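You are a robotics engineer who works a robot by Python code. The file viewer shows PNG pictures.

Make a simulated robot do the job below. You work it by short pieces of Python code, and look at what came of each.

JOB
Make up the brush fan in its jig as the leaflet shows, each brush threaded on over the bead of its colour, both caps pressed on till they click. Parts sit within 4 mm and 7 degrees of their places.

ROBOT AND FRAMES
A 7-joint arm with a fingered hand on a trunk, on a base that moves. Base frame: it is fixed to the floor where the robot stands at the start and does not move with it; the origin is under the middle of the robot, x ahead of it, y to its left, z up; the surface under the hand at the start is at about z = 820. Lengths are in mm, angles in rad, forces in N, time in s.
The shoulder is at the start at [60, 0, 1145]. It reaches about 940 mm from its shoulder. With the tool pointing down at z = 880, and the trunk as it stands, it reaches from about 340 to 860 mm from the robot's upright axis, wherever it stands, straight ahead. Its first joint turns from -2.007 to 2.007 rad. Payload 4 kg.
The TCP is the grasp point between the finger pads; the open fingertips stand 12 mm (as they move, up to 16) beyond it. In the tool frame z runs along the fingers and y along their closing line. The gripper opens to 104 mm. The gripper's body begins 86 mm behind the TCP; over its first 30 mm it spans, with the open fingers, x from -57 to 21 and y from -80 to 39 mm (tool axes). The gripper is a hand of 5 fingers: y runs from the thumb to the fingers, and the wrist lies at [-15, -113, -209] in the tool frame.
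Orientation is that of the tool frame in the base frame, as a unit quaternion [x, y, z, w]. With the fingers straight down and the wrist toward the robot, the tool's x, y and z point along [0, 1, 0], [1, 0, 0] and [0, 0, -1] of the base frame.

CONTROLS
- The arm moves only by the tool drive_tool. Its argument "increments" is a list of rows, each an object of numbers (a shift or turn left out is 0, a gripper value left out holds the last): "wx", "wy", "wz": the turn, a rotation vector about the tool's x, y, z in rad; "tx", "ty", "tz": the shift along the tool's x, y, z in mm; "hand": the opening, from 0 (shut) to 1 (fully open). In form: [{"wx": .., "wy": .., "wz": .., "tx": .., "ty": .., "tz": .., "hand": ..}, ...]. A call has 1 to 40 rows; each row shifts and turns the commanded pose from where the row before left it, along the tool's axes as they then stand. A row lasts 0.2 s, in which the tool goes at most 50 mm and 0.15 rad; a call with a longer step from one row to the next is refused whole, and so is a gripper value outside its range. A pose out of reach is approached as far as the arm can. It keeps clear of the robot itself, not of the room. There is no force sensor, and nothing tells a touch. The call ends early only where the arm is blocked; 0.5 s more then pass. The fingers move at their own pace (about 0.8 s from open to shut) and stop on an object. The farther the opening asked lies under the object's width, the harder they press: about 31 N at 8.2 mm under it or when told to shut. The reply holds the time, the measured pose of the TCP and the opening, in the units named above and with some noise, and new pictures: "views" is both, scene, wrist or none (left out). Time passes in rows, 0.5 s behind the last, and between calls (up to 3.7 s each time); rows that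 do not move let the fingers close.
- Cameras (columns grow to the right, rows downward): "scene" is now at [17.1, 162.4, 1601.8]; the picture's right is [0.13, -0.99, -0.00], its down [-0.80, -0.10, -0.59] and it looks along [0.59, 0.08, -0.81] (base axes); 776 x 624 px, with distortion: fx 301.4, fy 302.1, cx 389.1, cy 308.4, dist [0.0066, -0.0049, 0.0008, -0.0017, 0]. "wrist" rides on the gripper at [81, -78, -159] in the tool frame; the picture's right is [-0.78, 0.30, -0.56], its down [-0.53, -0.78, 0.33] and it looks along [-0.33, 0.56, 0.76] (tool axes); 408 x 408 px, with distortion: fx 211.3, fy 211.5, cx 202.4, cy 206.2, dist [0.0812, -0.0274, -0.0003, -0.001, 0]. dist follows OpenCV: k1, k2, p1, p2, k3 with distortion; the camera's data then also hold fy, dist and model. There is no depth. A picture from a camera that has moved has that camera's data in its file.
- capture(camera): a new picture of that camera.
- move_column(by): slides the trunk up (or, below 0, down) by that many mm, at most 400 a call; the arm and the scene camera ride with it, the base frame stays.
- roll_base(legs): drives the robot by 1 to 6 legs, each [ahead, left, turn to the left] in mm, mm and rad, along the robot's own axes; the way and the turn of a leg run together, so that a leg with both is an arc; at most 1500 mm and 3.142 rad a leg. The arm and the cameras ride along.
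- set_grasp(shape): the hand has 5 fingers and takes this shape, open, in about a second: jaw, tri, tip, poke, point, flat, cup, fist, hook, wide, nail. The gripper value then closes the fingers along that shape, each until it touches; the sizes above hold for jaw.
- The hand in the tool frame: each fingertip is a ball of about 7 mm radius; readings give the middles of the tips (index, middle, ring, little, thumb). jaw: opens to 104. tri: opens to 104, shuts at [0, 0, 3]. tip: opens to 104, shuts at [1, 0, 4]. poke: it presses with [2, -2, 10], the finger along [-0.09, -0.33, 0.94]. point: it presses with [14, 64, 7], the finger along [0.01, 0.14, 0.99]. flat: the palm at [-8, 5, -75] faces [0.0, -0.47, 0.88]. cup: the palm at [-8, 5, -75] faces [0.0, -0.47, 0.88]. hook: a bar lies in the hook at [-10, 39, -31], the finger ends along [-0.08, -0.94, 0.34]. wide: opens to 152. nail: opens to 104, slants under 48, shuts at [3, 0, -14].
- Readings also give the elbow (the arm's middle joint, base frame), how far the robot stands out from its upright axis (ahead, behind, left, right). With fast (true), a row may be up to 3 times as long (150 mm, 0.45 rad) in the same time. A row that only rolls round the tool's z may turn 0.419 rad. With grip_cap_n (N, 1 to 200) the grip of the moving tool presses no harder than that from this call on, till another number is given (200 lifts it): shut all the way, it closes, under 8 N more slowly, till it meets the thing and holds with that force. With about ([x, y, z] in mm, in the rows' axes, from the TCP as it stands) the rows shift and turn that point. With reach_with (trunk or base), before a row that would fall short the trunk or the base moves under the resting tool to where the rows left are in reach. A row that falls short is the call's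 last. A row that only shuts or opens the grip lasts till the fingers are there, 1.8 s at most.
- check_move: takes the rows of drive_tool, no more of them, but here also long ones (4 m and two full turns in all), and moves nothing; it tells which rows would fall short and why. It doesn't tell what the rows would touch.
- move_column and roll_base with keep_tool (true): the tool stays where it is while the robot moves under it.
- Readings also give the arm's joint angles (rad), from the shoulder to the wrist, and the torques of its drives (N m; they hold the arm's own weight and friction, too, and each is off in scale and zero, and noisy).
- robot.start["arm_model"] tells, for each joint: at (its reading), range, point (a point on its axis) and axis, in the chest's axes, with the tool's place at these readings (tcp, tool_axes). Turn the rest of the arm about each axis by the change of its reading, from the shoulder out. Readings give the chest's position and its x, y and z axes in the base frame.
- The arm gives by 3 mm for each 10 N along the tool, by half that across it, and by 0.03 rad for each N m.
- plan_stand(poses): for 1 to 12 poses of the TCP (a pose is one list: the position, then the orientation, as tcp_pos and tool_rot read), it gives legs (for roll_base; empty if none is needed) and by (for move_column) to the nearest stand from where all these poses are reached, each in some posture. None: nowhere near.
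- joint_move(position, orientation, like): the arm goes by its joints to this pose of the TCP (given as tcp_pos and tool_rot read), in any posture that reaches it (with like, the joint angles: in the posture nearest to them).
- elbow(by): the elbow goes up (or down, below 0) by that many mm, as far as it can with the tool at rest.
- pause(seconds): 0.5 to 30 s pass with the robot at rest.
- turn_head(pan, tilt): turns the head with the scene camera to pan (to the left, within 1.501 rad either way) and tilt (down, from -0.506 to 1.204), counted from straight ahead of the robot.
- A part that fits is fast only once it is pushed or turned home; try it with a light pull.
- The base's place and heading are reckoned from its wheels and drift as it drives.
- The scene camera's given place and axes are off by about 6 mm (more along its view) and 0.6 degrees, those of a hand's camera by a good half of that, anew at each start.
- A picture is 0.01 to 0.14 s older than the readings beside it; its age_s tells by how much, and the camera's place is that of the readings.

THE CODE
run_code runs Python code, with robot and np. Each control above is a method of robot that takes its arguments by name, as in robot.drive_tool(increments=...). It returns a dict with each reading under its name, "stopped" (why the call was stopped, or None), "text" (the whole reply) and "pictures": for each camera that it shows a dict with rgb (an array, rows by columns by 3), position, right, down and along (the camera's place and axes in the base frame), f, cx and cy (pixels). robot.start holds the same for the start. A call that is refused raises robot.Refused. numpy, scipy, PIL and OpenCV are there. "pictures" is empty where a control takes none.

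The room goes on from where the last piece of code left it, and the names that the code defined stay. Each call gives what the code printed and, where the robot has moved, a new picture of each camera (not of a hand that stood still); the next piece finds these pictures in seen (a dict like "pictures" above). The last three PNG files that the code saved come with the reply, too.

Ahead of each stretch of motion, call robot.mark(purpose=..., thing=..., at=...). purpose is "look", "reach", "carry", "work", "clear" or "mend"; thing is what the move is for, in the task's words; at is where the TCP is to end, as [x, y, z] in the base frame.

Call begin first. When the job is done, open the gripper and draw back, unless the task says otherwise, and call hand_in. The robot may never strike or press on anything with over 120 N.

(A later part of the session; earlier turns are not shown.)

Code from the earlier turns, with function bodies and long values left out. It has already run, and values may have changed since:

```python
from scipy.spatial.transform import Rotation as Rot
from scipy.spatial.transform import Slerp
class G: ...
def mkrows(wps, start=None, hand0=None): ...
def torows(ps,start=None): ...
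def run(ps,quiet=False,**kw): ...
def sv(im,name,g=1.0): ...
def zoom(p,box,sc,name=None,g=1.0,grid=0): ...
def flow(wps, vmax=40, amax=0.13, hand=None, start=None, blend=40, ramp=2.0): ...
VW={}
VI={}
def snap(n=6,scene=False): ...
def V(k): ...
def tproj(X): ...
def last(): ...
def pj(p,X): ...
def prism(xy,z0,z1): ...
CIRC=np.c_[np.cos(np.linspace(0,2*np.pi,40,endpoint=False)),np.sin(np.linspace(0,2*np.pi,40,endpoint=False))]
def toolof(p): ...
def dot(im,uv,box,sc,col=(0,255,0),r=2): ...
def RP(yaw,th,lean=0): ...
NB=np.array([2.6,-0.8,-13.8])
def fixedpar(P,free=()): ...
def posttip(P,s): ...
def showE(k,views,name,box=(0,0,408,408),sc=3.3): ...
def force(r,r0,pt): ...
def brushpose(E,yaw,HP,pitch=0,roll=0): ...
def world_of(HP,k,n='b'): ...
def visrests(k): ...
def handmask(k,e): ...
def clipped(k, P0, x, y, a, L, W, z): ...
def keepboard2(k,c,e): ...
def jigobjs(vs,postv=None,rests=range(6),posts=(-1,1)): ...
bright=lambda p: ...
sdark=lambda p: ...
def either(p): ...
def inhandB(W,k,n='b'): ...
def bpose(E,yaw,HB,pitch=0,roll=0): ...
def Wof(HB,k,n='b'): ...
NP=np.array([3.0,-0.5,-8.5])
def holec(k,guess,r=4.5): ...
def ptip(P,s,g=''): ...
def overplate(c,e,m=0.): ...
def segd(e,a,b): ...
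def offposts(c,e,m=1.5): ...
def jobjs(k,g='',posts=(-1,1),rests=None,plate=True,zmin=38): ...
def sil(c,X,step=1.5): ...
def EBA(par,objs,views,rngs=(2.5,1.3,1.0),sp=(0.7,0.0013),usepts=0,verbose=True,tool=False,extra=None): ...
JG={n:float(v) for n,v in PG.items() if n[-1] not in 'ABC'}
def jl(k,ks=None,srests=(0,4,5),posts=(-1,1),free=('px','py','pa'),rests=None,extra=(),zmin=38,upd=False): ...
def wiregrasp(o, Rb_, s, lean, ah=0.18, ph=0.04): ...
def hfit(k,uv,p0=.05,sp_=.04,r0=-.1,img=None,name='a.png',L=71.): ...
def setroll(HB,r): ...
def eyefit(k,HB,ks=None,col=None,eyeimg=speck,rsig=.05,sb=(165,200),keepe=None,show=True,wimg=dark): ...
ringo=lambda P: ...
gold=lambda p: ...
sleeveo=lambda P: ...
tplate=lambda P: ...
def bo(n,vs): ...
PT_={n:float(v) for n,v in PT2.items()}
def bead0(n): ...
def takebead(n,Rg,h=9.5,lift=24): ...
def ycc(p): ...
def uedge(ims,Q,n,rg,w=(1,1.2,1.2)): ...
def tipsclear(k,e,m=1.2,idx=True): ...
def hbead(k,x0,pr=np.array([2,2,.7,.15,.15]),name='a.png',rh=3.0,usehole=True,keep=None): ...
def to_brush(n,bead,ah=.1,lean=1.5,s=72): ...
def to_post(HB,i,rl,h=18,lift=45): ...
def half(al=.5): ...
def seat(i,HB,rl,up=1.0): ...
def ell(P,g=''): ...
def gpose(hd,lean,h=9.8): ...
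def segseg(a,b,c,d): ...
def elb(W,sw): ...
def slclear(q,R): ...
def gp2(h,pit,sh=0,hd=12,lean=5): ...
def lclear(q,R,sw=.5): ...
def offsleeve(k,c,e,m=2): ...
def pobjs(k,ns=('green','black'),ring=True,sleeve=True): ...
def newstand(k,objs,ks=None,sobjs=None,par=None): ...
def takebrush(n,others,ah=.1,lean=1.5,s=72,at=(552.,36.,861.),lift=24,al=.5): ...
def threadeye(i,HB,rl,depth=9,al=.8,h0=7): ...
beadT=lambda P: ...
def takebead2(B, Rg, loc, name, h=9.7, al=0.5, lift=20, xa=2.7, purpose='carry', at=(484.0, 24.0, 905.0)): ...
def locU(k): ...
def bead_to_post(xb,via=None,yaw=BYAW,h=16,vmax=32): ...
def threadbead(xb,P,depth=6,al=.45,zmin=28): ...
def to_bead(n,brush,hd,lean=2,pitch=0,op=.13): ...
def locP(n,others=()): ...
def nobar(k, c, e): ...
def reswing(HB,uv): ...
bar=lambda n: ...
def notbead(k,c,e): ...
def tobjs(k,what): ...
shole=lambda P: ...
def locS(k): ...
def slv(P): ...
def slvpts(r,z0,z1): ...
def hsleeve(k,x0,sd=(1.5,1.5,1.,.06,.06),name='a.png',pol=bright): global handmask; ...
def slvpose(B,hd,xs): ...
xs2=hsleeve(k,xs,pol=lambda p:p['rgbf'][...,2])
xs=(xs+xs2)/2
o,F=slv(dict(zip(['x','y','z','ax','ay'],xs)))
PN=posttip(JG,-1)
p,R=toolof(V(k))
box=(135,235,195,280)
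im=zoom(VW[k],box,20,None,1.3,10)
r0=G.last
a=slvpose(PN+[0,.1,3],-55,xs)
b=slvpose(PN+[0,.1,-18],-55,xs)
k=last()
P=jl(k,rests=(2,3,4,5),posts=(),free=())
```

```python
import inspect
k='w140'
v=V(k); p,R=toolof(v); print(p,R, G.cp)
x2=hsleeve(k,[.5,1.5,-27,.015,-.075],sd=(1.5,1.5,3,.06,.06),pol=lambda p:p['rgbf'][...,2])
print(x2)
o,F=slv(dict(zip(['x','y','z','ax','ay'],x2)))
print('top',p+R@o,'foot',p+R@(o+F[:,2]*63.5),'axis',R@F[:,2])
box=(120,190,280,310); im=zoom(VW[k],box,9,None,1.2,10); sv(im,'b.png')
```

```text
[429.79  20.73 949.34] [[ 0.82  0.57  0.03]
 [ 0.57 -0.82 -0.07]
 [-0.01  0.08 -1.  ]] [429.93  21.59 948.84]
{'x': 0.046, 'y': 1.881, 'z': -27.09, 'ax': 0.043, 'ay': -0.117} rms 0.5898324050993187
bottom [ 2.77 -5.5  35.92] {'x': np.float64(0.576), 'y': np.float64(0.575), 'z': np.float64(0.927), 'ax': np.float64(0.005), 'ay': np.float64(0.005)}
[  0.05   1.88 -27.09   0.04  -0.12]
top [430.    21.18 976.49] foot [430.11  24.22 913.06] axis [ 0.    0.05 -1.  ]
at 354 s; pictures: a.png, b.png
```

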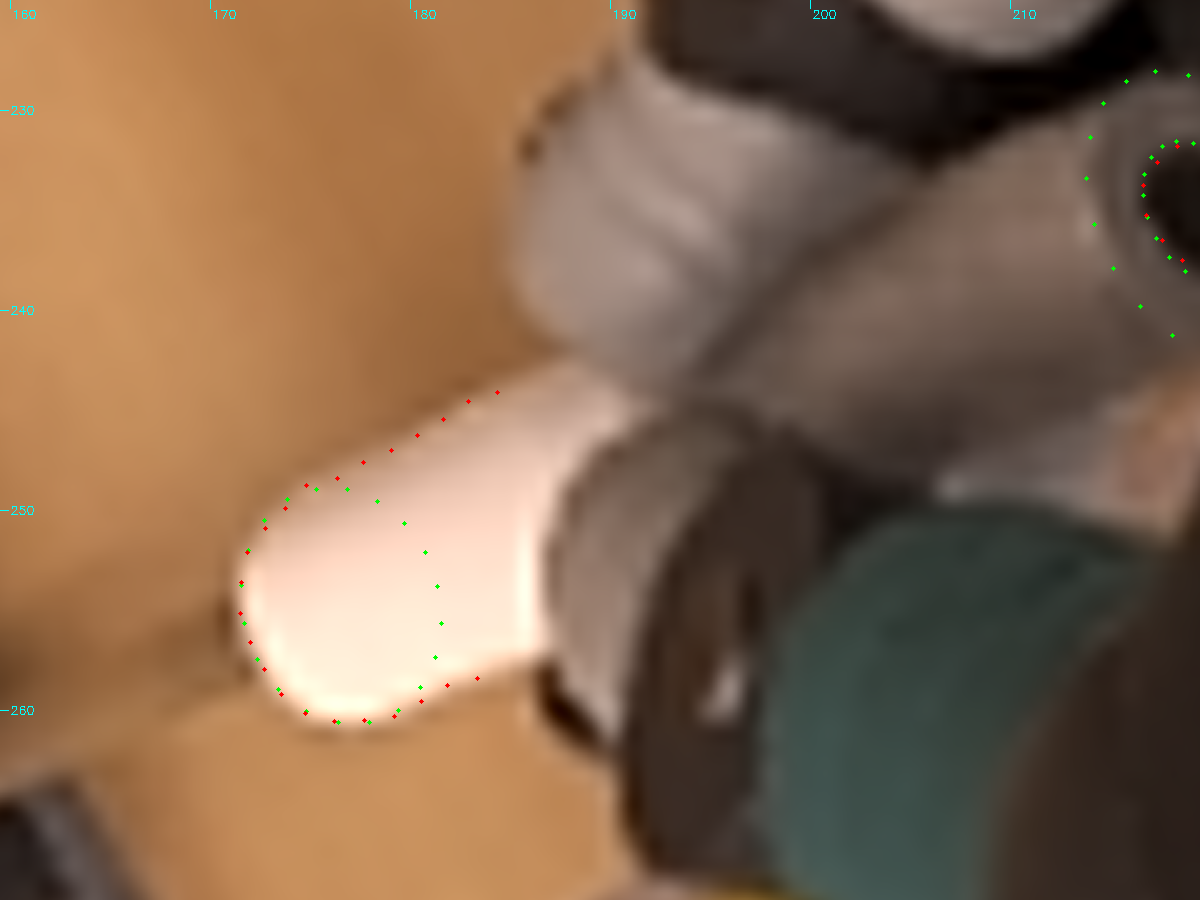

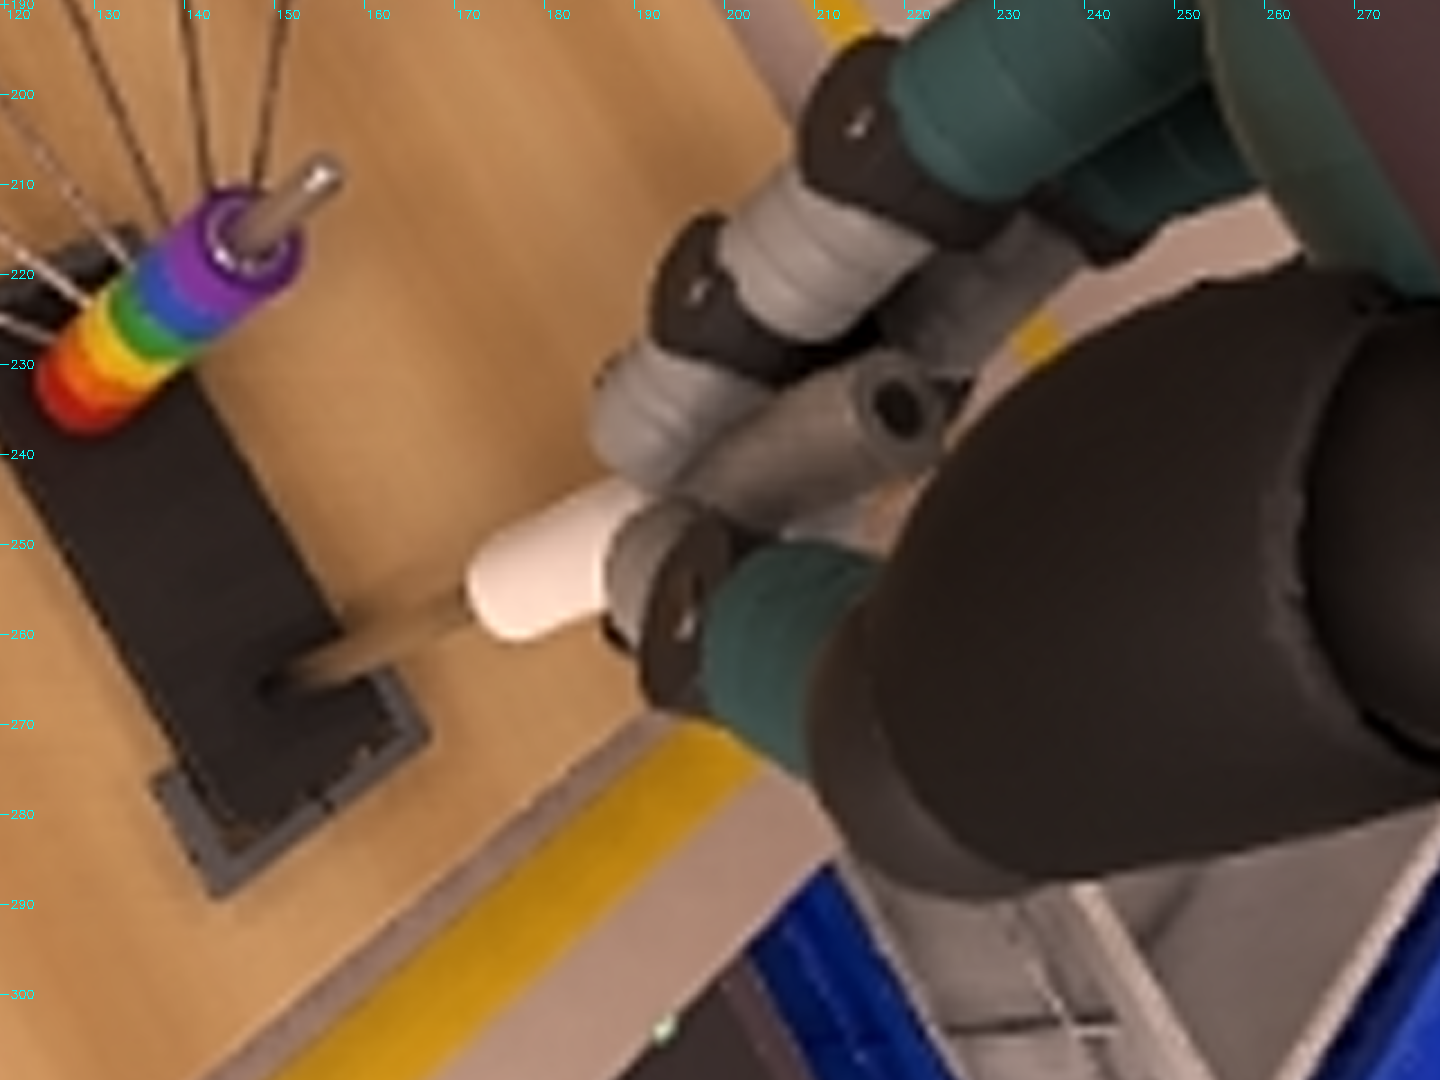

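```python
r0=G.last
robot.mark(purpose='carry',thing='white sleeve',at=[430,22.6,884])
c=G.cp.copy(); c[1]=22.7; c[0]=429.95
ps=[(c+[0,-.3,0],G.cR,G.hand),(c+[0,0,-1.5],G.cR,G.hand)]+[(c+[0,0,-z],G.cR,G.hand) for z in (4.5,8.5,13,17,20)]
r=run(ps,grip_cap_n=5); print(force(r,r0,[0,0,0]))
snap(); k=last(); VI[k]['mask']=VI['w138']['mask']
x3=hsleeve(k,x2,sd=(1.5,1.5,3,.06,.06),pol=lambda p:p['rgbf'][...,2]); print(x3)
p,R=toolof(V(k)); o,F=slv(dict(zip(['x','y','z','ax','ay'],x3)))
print(p,'top',p+R@o,'foot',p+R@(o+F[:,2]*63.5),'axis',R@F[:,2])
box=(120,190,280,310); im=zoom(VW[k],box,9,None,1.2,10); sv(im,'b.png')
```

```text
t 356.1 stop None tcp [430.4, 20.5, 929.1] gap 1.1 q [-1.545, 0.691, -0.696, 2.112, -0.375, 0.763, 2.19] tq [0.39, -17.26, -2.22, -2.15, -0.46, 0.46, 0.1]
   meas-cmd [ 0.45 -2.2   0.26] rot [-4.61 -0.93  0.95] mrad; chest [89.1, -163.2, 1144.9]
(array([-0.22,  0.18,  0.16]), 5.265115572538907)
view w141
{'x': -0.404, 'y': 2.297, 'z': -26.042, 'ax': 0.041, 'ay': -0.115} rms 0.5049003653352102
bottom [ 2.16 -4.96 36.99] {'x': np.float64(0.609), 'y': np.float64(0.605), 'z': np.float64(0.985), 'ax': np.float64(0.005), 'ay': np.float64(0.005)}
[ -0.4    2.3  -26.04   0.04  -0.12]
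[428.08  21.39 928.92] top [428.25  21.2  955.07] foot [428.16  23.96 891.63] axis [-0.    0.04 -1.  ]
at 356 s; pictures: scene, wrist, a.png, b.png
```

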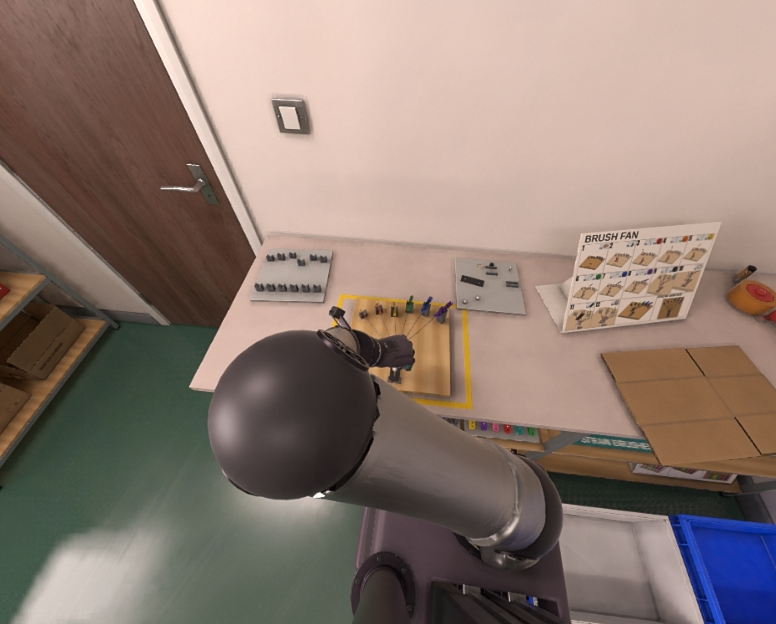

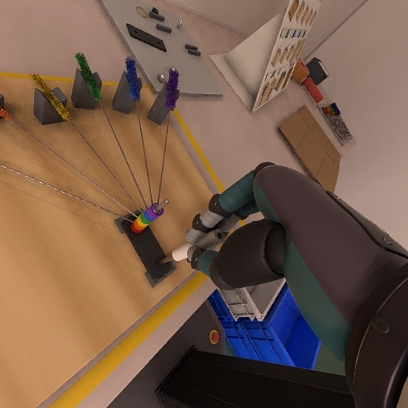

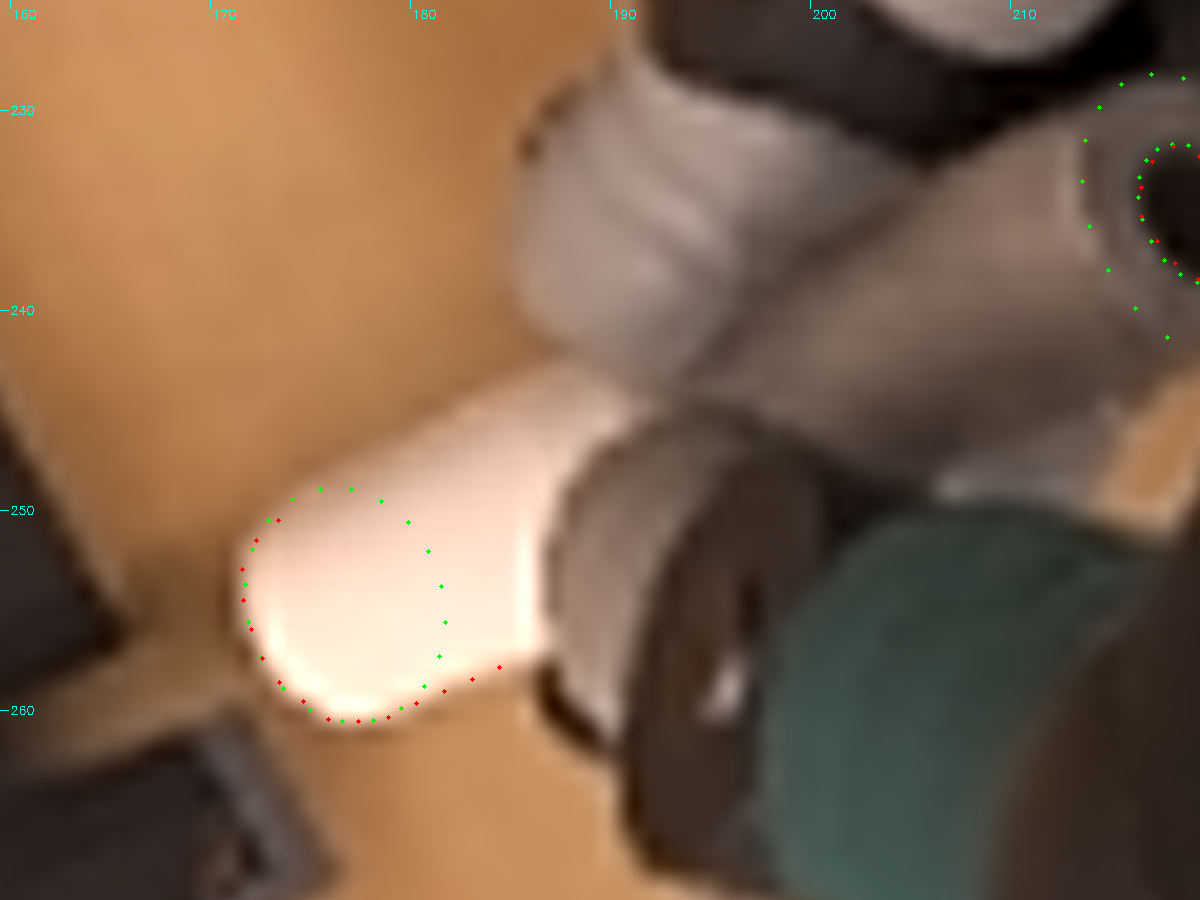

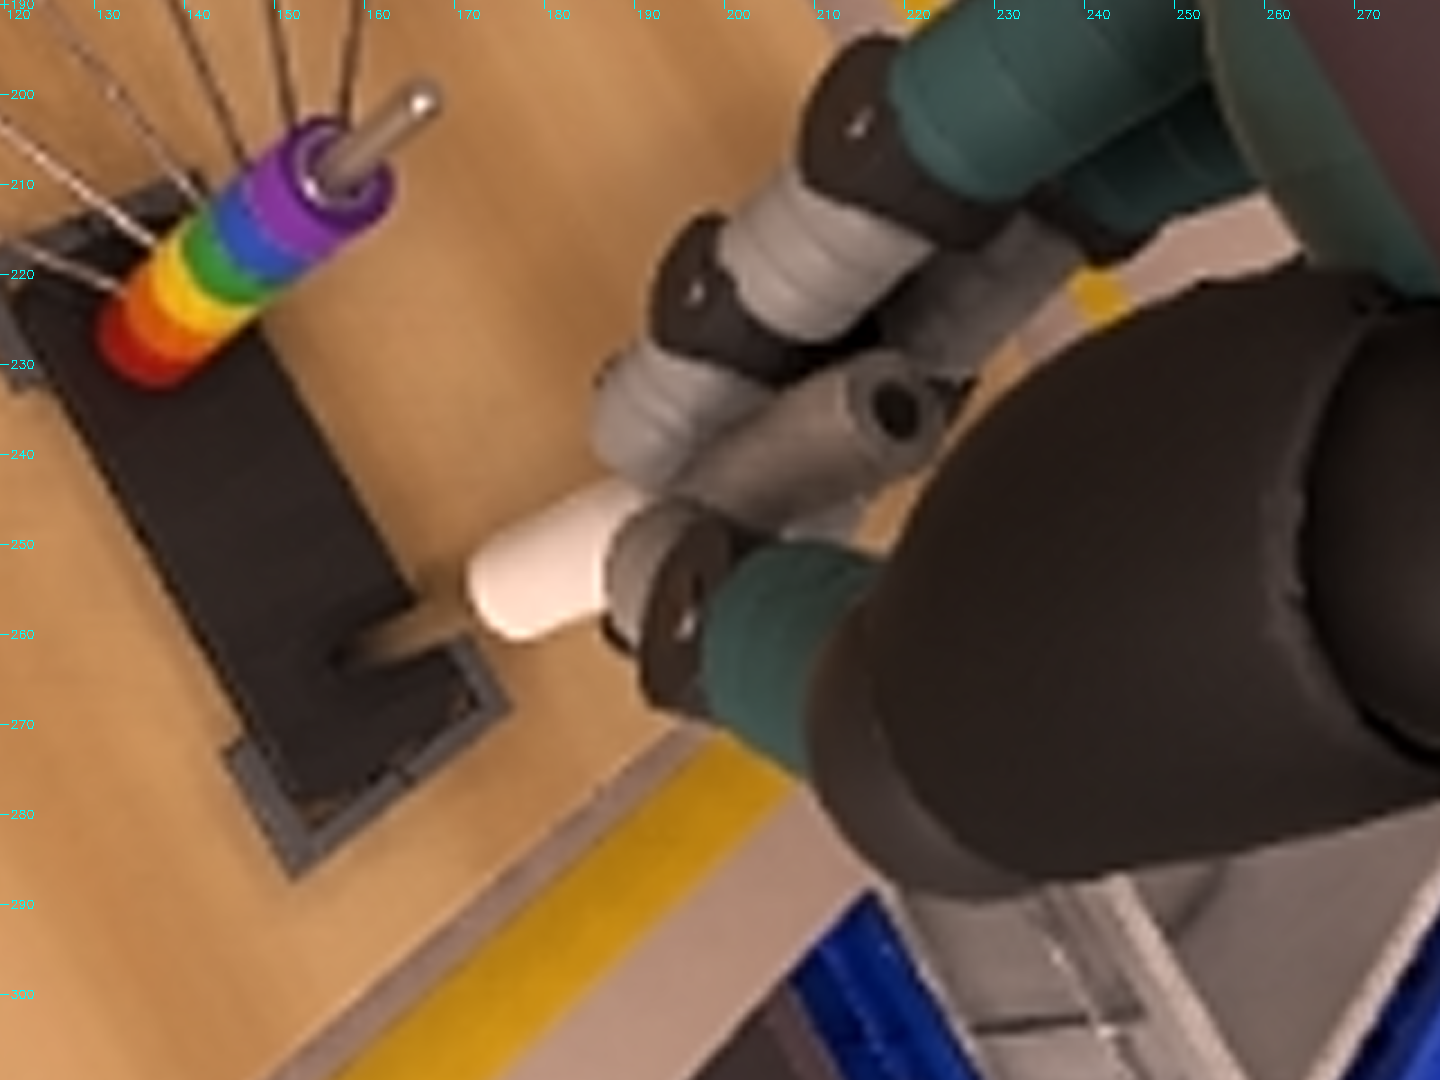

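```python
P=jl(k,rests=(2,3,4,5),posts=(),free=())
p,R=toolof(V(k)); print(p,G.cp,'top',p+R@o,'foot',p+R@(o+F[:,2]*63.5),'axis',R@F[:,2])
```

```text
tcp [430.11  21.99 928.71] -cmd [ 0.16 -0.71 -0.13] dv [ 2.11  0.59 -0.21 -0.26 -1.89 -2.98] {} rms 0.43 far post [480.19  23.67 917.67]
[430.11  21.99 928.71] [429.95  22.7  928.84] top [430.24  21.8  954.86] foot [430.27  24.55 891.42] axis [ 0.    0.04 -1.  ]
at 356 s; pictures: none, as the robot has not moved
```

```python
r0=G.last
c=G.cp.copy(); c[1]+=.6
ps=[(c+[0,0,-z],G.cR,G.hand) for z in (3,9,16,23,30,36,41,44.5,46)]
r=run(ps,grip_cap_n=5); print(force(r,r0,[0,0,0]))
snap(); k=last(); VI[k]['mask']=VI['w138']['mask']
P=jl(k,rests=(2,3,4,5),posts=(),free=())
p,R=toolof(V(k))
box=(120,170,280,300); im=zoom(VW[k],box,9,None,1.4,10)
dot(im,pj(V(k),np.c_[CIRC*5.85,np.zeros(len(CIRC))]+[430.2,22.3,842.85]),box,9,r=1); sv(im,'b.png')
```

```text
t 358.3 stop None tcp [431.3, 20.8, 883.7] gap 2.0 q [-1.506, 0.831, -0.644, 2.094, -0.333, 0.654, 2.231] tq [0.41, -18.22, -2.54, -0.73, -0.43, 0.45, -0.03]
   meas-cmd [ 1.35 -2.5   0.86] rot [-4.61 -0.93  0.95] mrad; chest [89.0, -163.1, 1145.0]
(array([0.16, 0.87, 0.71]), 13.053821724846813)
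view w142
tcp [430.55  22.   883.56] -cmd [ 0.6  -1.3   0.72] dv [ 1.71  0.57  0.13 -0.36 -2.58 -1.46] {} rms 0.41 far post [480.19  23.67 917.67]
at 358 s; pictures: scene, wrist, b.png
```

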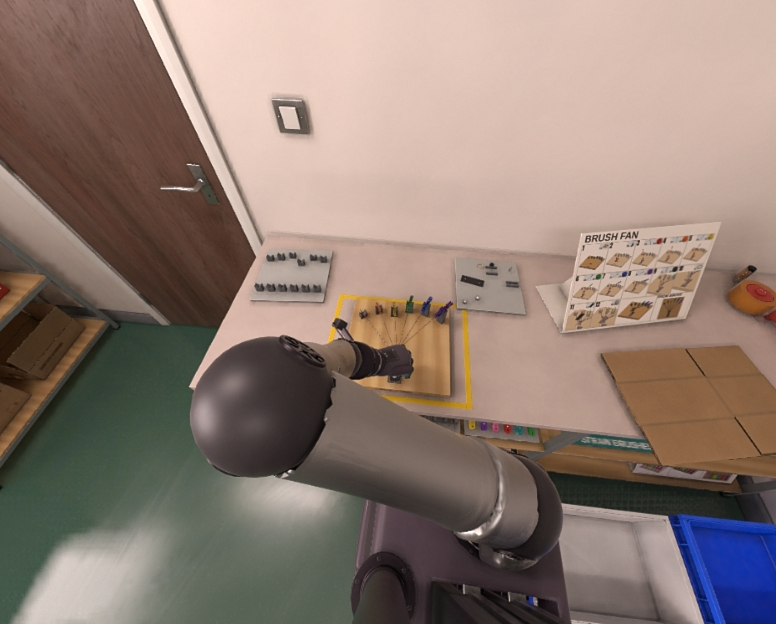

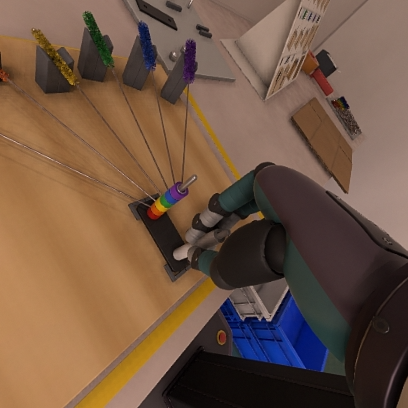

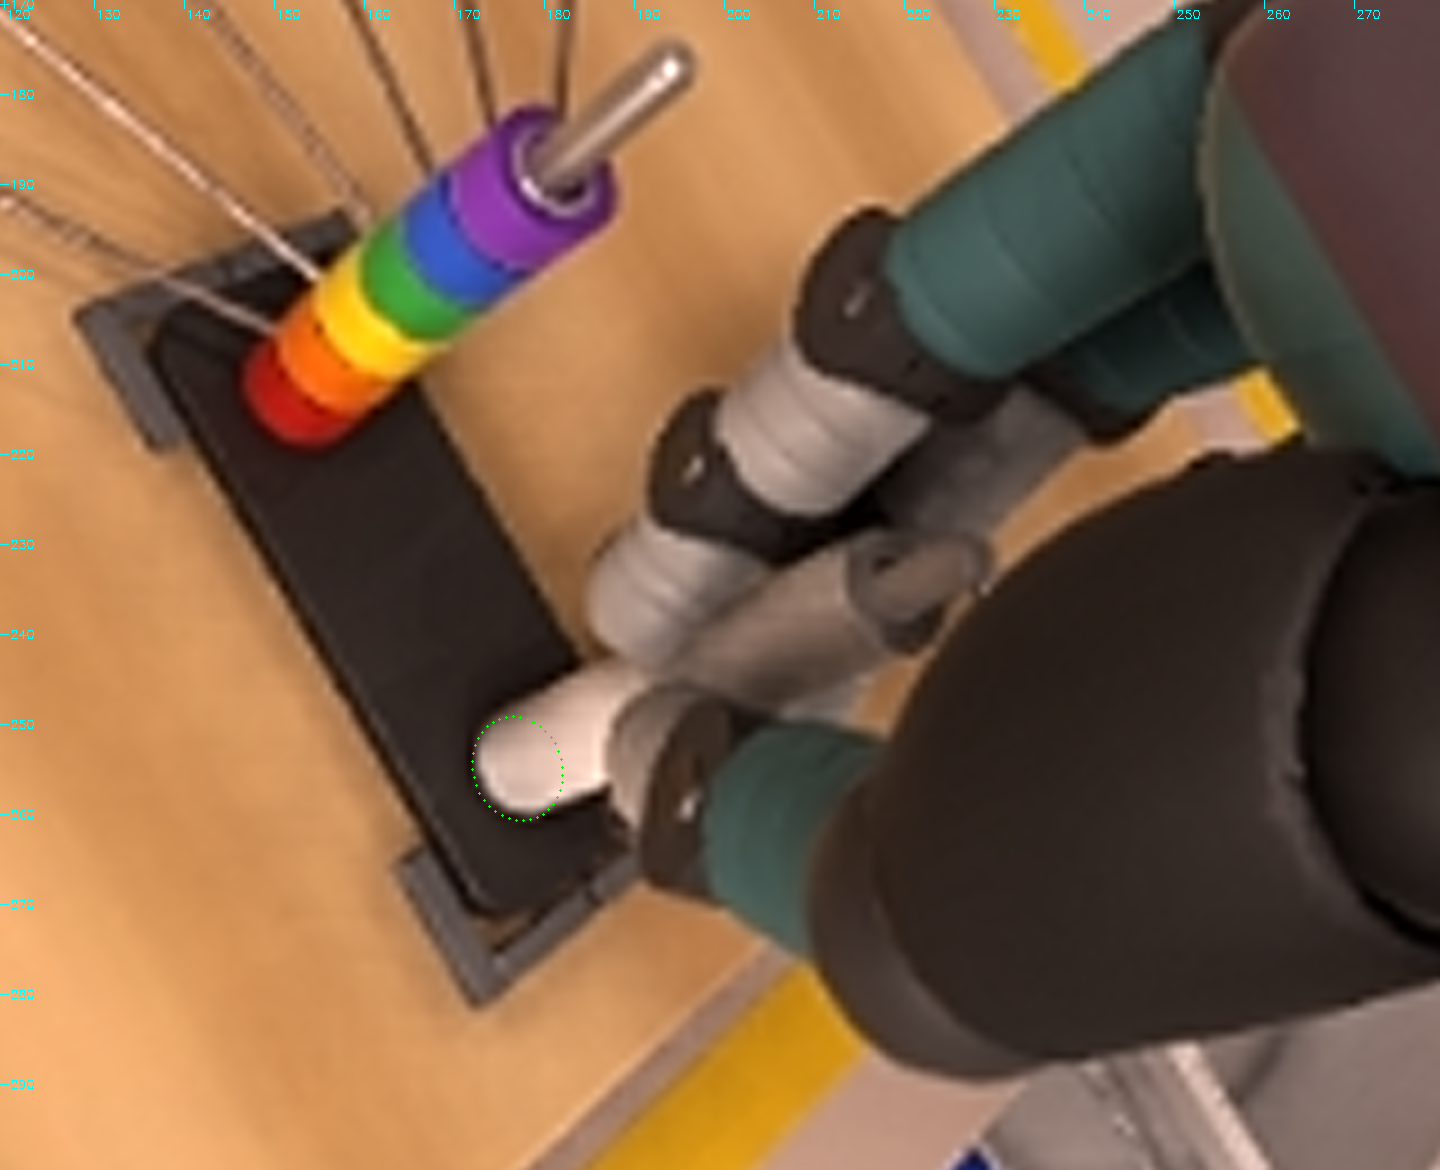

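```python
robot.mark(purpose='clear',thing='white sleeve',at=[432,20,955])
half(.5); c=G.cp.copy()
ps=[(c+[0,0,-.5],G.cR,.3),(c+[0,0,-.5],G.cR,.3)]+flow([(c+[0,0,45],G.cR,.3),(c+[3,-2,72],G.cR,.3)],vmax=20,ramp=2,blend=10)
run(ps)
r=robot.set_grasp(shape='nail'); G.last=r; G.hand=1.; print(r['fingertips'])
snap(); k=last()
P=jl(k,rests=(2,3,4,5),posts=(),free=())
box=(110,180,240,300); im=zoom(VW[k],box,10,None,1.4,10)
for z in (842.85,906.35): dot(im,pj(V(k),np.c_[CIRC*5.85,np.zeros(len(CIRC))]+[430.2,22.3,z]),box,10,r=1)
dot(im,pj(V(k),[posttip(JG,1),posttip(JG,-1)]),box,10,(255,0,0),2); sv(im,'b.png')
```

```text
t 361.4 stop None tcp [434.5, 19.4, 955.7] gap 32.1 q [-1.557, 0.616, -0.735, 2.103, -0.389, 0.827, 2.14] tq [-0.54, -17.37, -2.36, -2.38, -0.66, 0.59, 0.04]
   meas-cmd [ 1.25 -1.25  0.5 ] rot [-2.28 11.15 -0.63] mrad; chest [89.1, -163.3, 1144.9]
[[0.8, 54.6, 3.4], [-8.8, -4.5, -43.0], [-25.3, -6.6, -55.4], [-36.5, -8.7, -62.1], [0.1, -58.6, 2.2]]
view w143
tcp [434.44  20.61 955.3 ] -cmd [ 1.19 -0.03  0.1 ] dv [ 0.59  1.11  0.75  0.73 -0.95 -1.14] {} rms 0.41 far post [480.19  23.67 917.67]
at 362 s; pictures: scene, wrist, b.png
```

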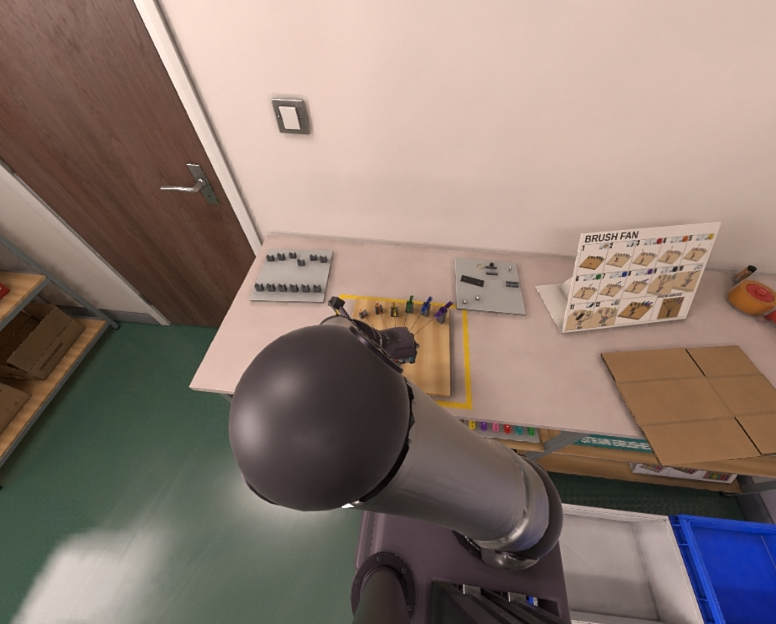

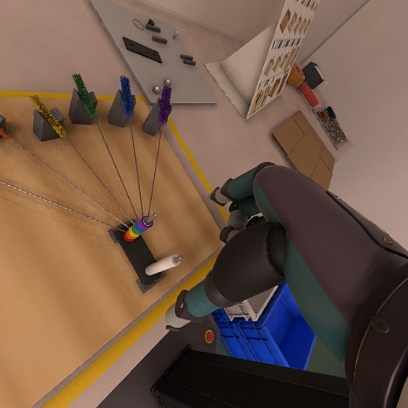

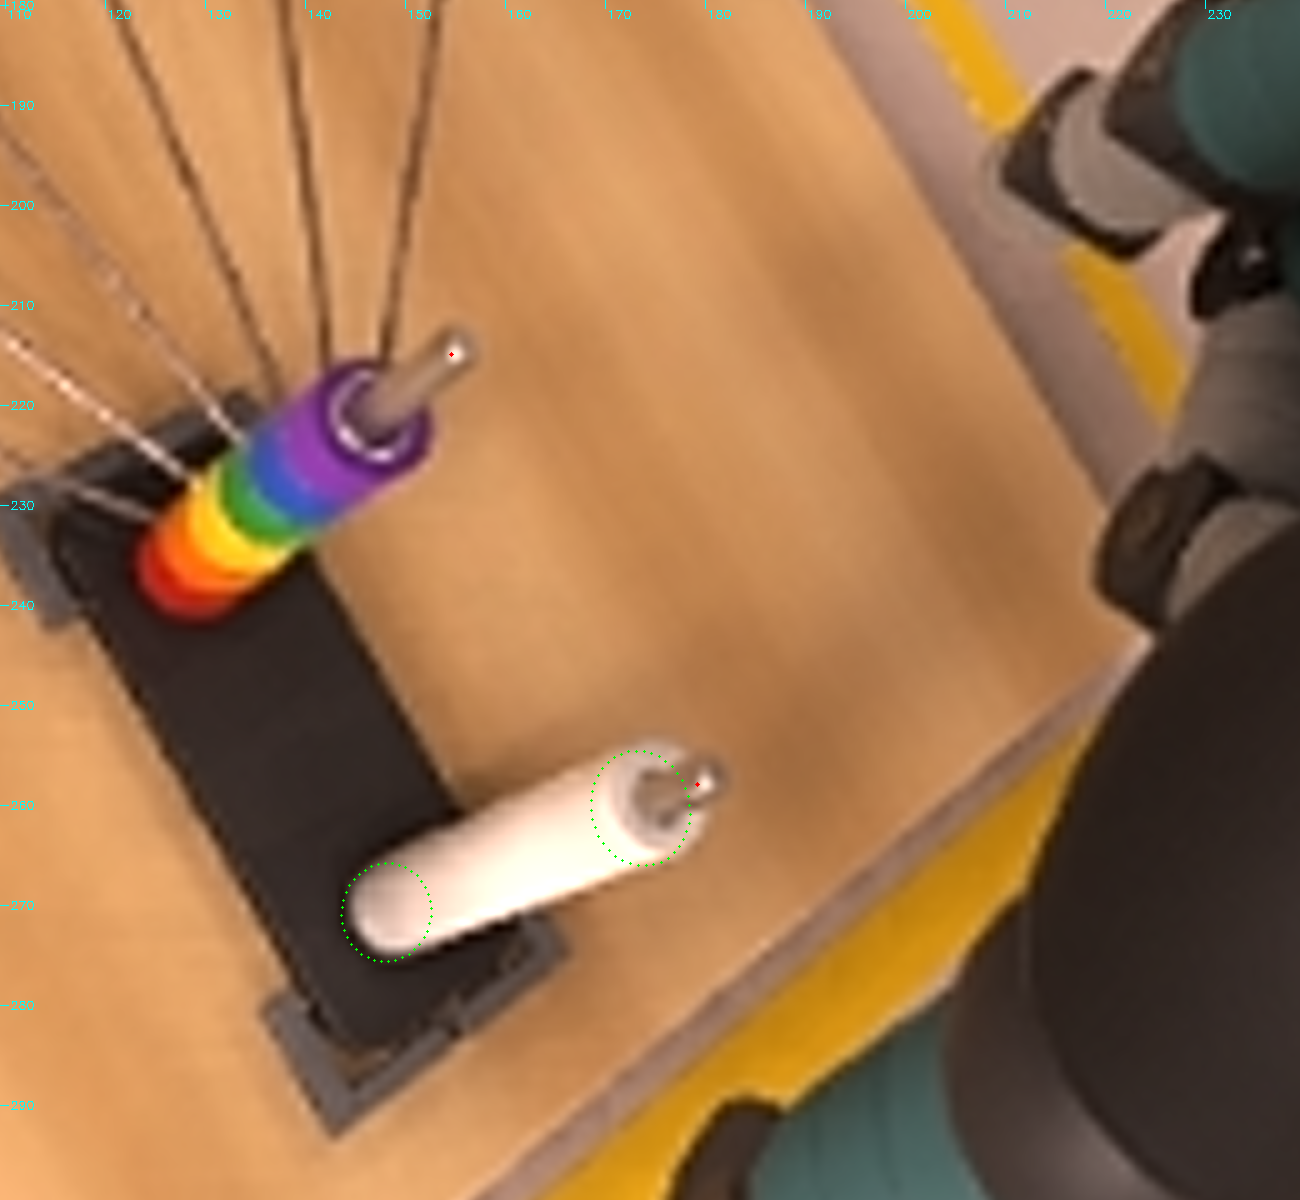

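```python
print(NB,NP,{a:round(b,2) for a,b in PT_.items()})
Rg=RP(np.radians(-97),np.radians(-21)); B=bead0('black')-[0,0,4]
qg=B+[0,0,4]-Rg@[2.7,-.5,-8.5]; qg[2]=B[2]+9.7-(Rg@NB)[2]
print(qg,Rg,np.linalg.norm(qg+Rg@[-15,-113,-209]-[149,-164,1145]),lclear(qg,Rg))
Rm=Slerp([0,1],Rot.from_matrix([G.cR,Rg]))
ps=flow([(np.array([600,-90,965.]),Rm(.3).as_matrix(),.24),(qg+[-30,15,75],Rg,.24),(qg+[0,0,20],Rg,.24)],vmax=36,blend=35,ramp=3)
print(len(ps),robot.check_move(increments=torows(ps+[(qg-[0,0,2],Rg,.24)]))['text'])
```

```text
[  2.6  -0.8 -13.8] [ 3.  -0.5 -8.5] {'zt': 828.98, 'bias': 0.03, 'r': 6.93, 'h': 8.26, 'tx': np.float64(818.07), 'ty': np.float64(-198.67), 'ta': np.float64(1.36), 'tL': np.float64(77.71), 'tW': np.float64(27.76), 'tt': np.float64(3.38), 'yellowx': 901.07, 'yellowy': -188.47, 'bluex': 723.69, 'bluey': -258.66, 'purplex': np.float64(714.22), 'purpley': np.float64(-299.17), 'orangex': 712.18, 'orangey': -207.07, 'greenx': np.float64(919.43), 'greeny': np.float64(-341.82), 'blackx': np.float64(903.3), 'blacky': np.float64(-268.33), 'gx': np.float64(891.39), 'gy': np.float64(-229.63), 'gR': np.float64(11.46), 'gz': np.float64(0.85), 'sx': np.float64(886.91), 'sy': np.float64(-329.39), 'sR': np.float64(5.85), 'sH': np.float64(63.47), 'b1x': np.float64(889.98), 'b1y': np.float64(-265.3), 'b1a': np.float64(1.6), 'b2x': np.float64(860.2), 'b2y': np.float64(-266.36), 'b2a': np.float64(1.61), 'bL': np.float64(39.33), 'bW': np.float64(5.81), 'bH': np.float64(7.18), 'sh': np.float64(2.89)}
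[ 903.76 -268.89  824.86] [[ 0.93 -0.12  0.36]
 [-0.11 -0.99 -0.04]
 [ 0.36  0.   -0.93]] 692.9107663625316 269.4172578402276
20 every row is in reach
fingertips at the last pose, as now bent (base frame): [[899.0, -326.0, 818.0], [880.0, -264.0, 859.0], [862.0, -259.0, 864.0], [848.0, -256.0, 866.0], [911.0, -213.0, 819.0]]
at 362 s; pictures: scene, wrist
```

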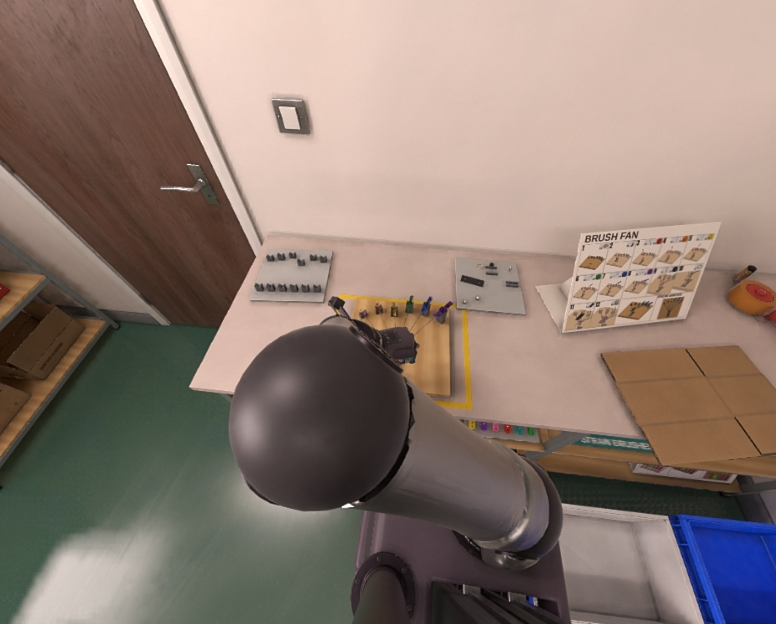

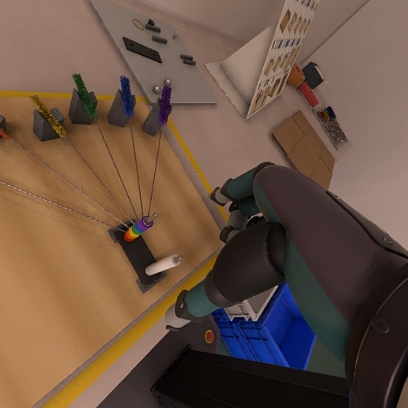

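```python
robot.mark(purpose='reach',thing='black bead',at=[float(v) for v in qg])
ps=flow([(np.array([600,-90,965.]),Rm(.3).as_matrix(),.24),(qg+[-30,15,75],Rg,.24),(qg+[.7,0,20],Rg,.24)],vmax=36,blend=35,ramp=3)
run(ps); snap(n=6,scene=True); k=last(); print(G.last['fingertips'])
par=fixedpar(PT_)
P=EBA(par,tobjs(k,'plate ring black b1 b2'),[k],rngs=(4,2,1.1),sp=(1.5,.002))
showE(k,[k],'a.png')
p,R=toolof(V(k)); print(p-G.cp, R.T@(bead0('black')-p))
zoom(VW[k],(130,170,260,310),9,'b.png',1.5,10)
```

```text
t 367.1 stop None tcp [905.1, -272.0, 841.7] gap 26.0 q [-0.122, 1.597, -0.665, 0.349, -0.063, 1.075, 2.032] tq [0.31, -37.11, -1.82, -4.74, -0.82, 0.0, -0.07]
   meas-cmd [ 0.64 -3.11 -3.16] rot [2.08 3.82 2.45] mrad; chest [90.5, -164.2, 1146.7]
view w144
[[2.5, 20.0, -14.7], [-9.4, -4.7, -47.1], [-25.4, -6.9, -55.1], [-35.4, -8.2, -61.9], [2.0, -19.8, -15.4]]
{} rms 0.4728145447583784
w144 dv [ 2.04 -0.56 -1.24  0.35  0.08  0.11] [ 905.06 -271.66  840.29]
[ 0.6  -2.77 -4.57] [-4.6  -3.09  6.08]
at 367 s; pictures: scene, wrist, a.png, b.png
```

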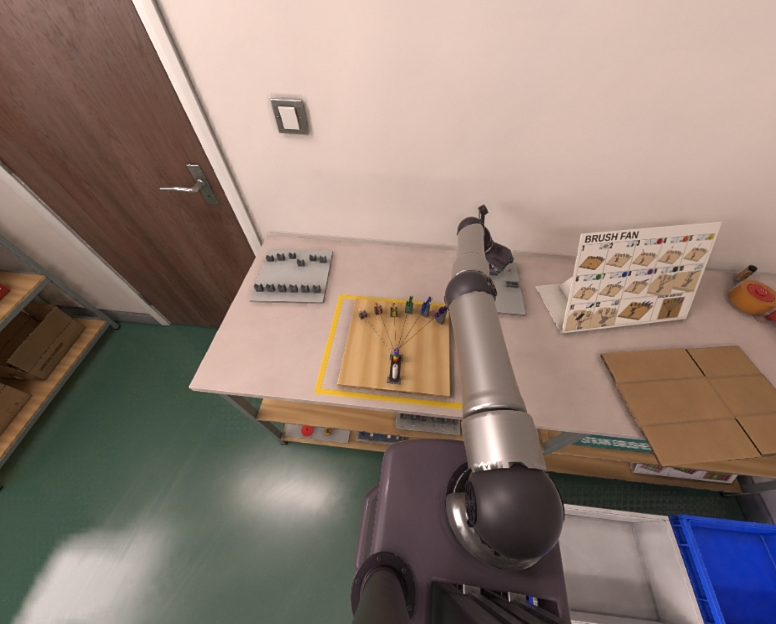

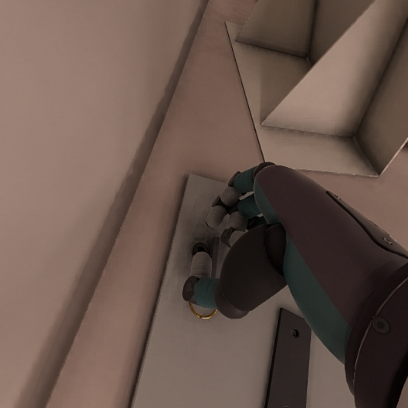

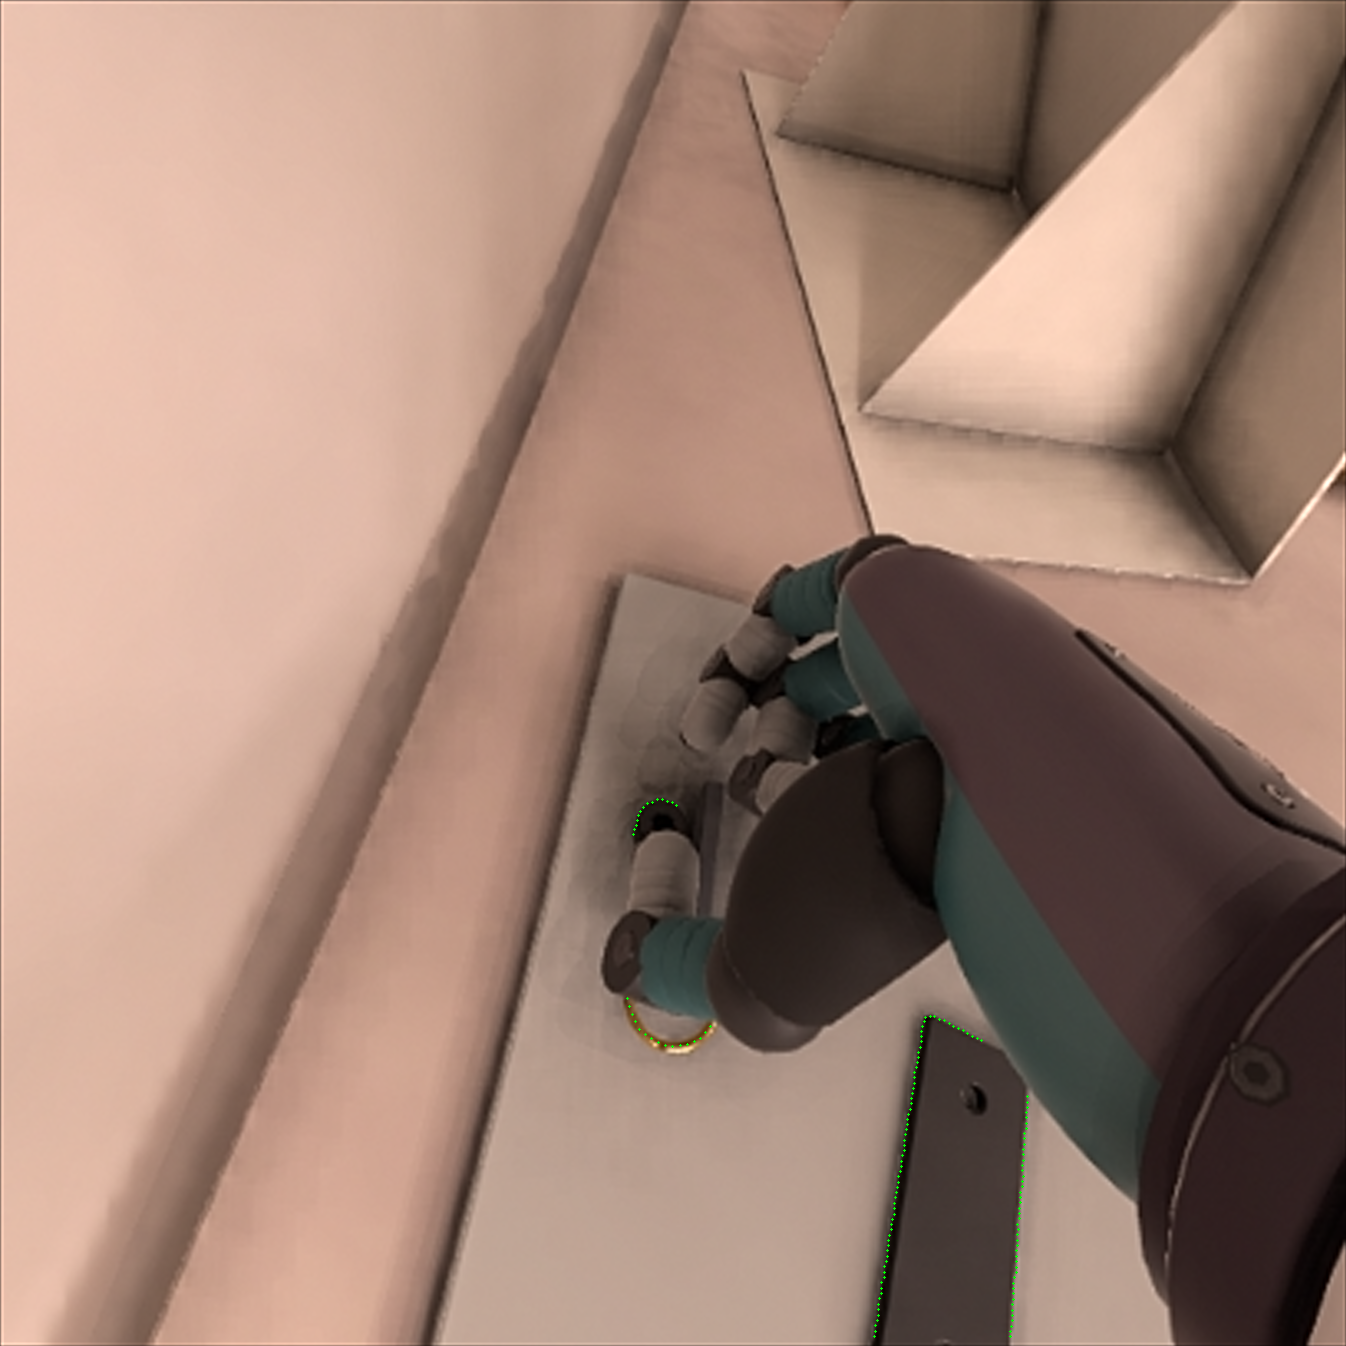

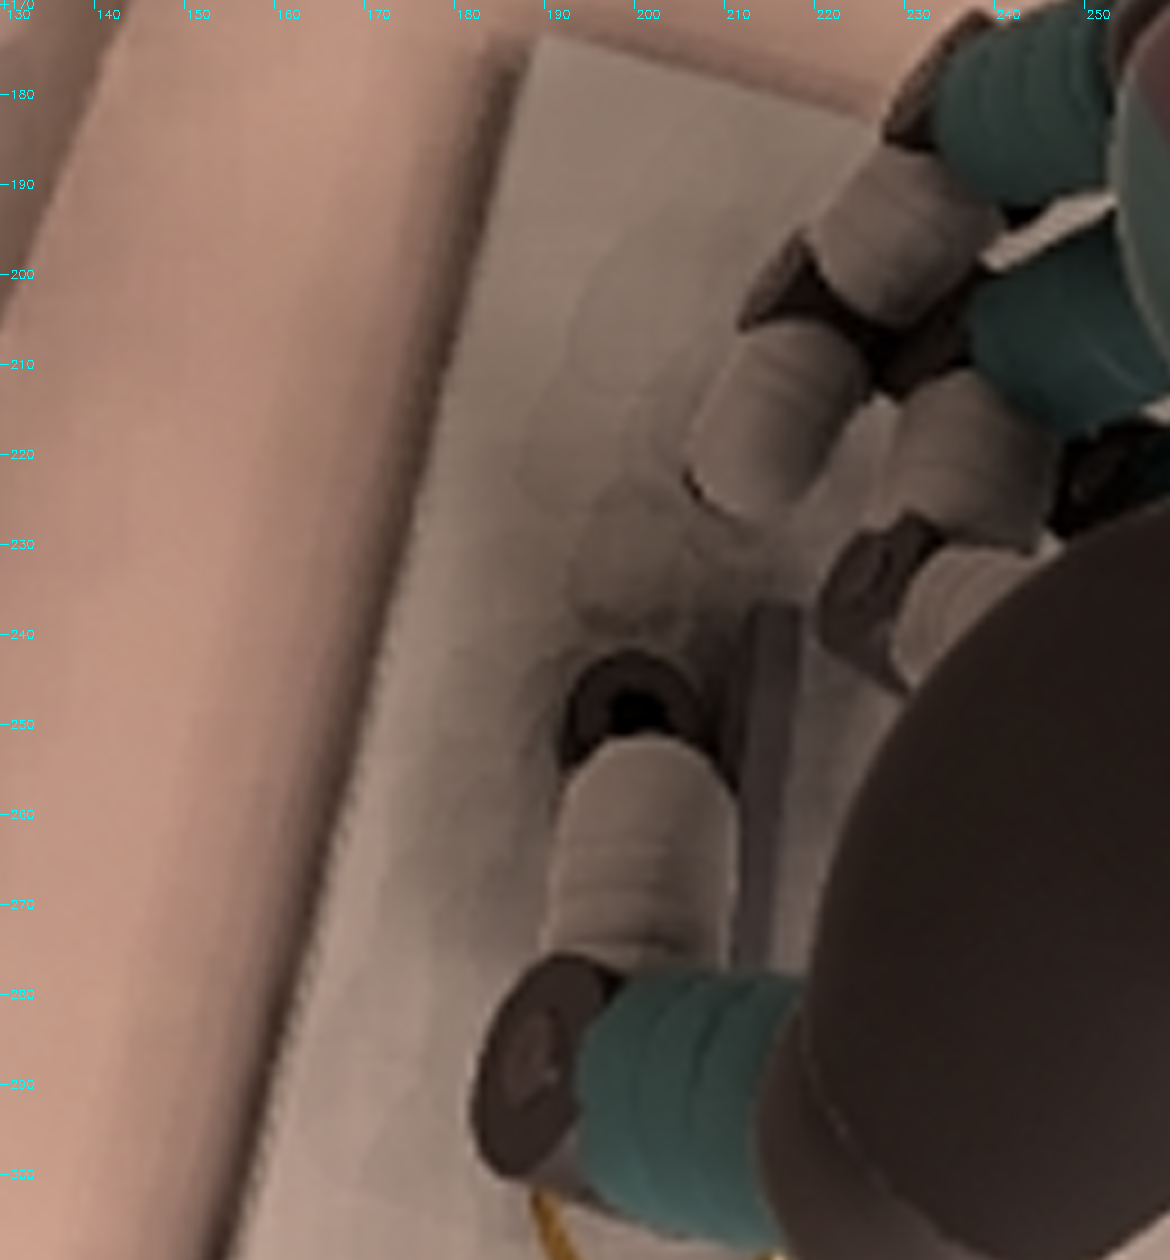

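```python
half(.55); r0=G.last
qg=B+[0,0,4]-Rg@[2.1,-.3,-8.5]; qg[2]=B[2]+10.2-(Rg@NB)[2]; print(qg,G.cp)
run(flow([(qg+[0,0,9],Rg),(qg,Rg)],vmax=5,ramp=1.5,blend=4)); print(force(G.last,r0,(3,0,-6)))
snap(n=6); k=last()
P=EBA(fixedpar(PT_),tobjs(k,'plate ring black b1 b2'),[k],rngs=(3,1.8,1.1),sp=(1.2,.0015))
p,R=toolof(V(k)); print(p-G.cp,'bead in tool',R.T@(bead0('black')-p),'balls',[p+R@np.array(G.last['fingertips'][i]) for i in (0,4)])
box=(165,195,245,285); im=zoom(VW[k],box,14,None,1.9,10)
for i,j,e,n,w in G.EE: dot(im,e,box,14,(255,0,0),2)
dot(im,pj(V(k),prism(CIRC*6.93,0,8.26)+B),box,14,r=1); sv(im,'b.png')
```

```text
[ 904.34 -268.76  825.36] [ 904.79 -270.41  842.34]
t 369.3 stop None tcp [903.9, -270.2, 825.6] gap 26.0 q [-0.12, 1.628, -0.667, 0.333, -0.065, 1.066, 2.051] tq [-0.5, -38.04, -1.81, -4.47, -0.85, -0.1, 0.02]
   meas-cmd [-0.44 -1.44  0.24] rot [2.08 3.82 2.45] mrad; chest [90.5, -164.2, 1146.7]
(array([-0.1 , -0.45, -0.73]), 4.3703213979730835)
view w145
{} rms 2.19013499233044
w145 dv [ 0.78 -0.02  0.08  0.94  0.25 15.95] [ 903.37 -269.63  824.82]
[-0.97 -0.87 -0.54] bead in tool [ 2.7  -1.3  -7.69] balls [array([ 898.49, -289.26,  839.42]), array([ 901.79, -249.6 ,  839.97])]
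at 369 s; pictures: scene, wrist, b.png
```

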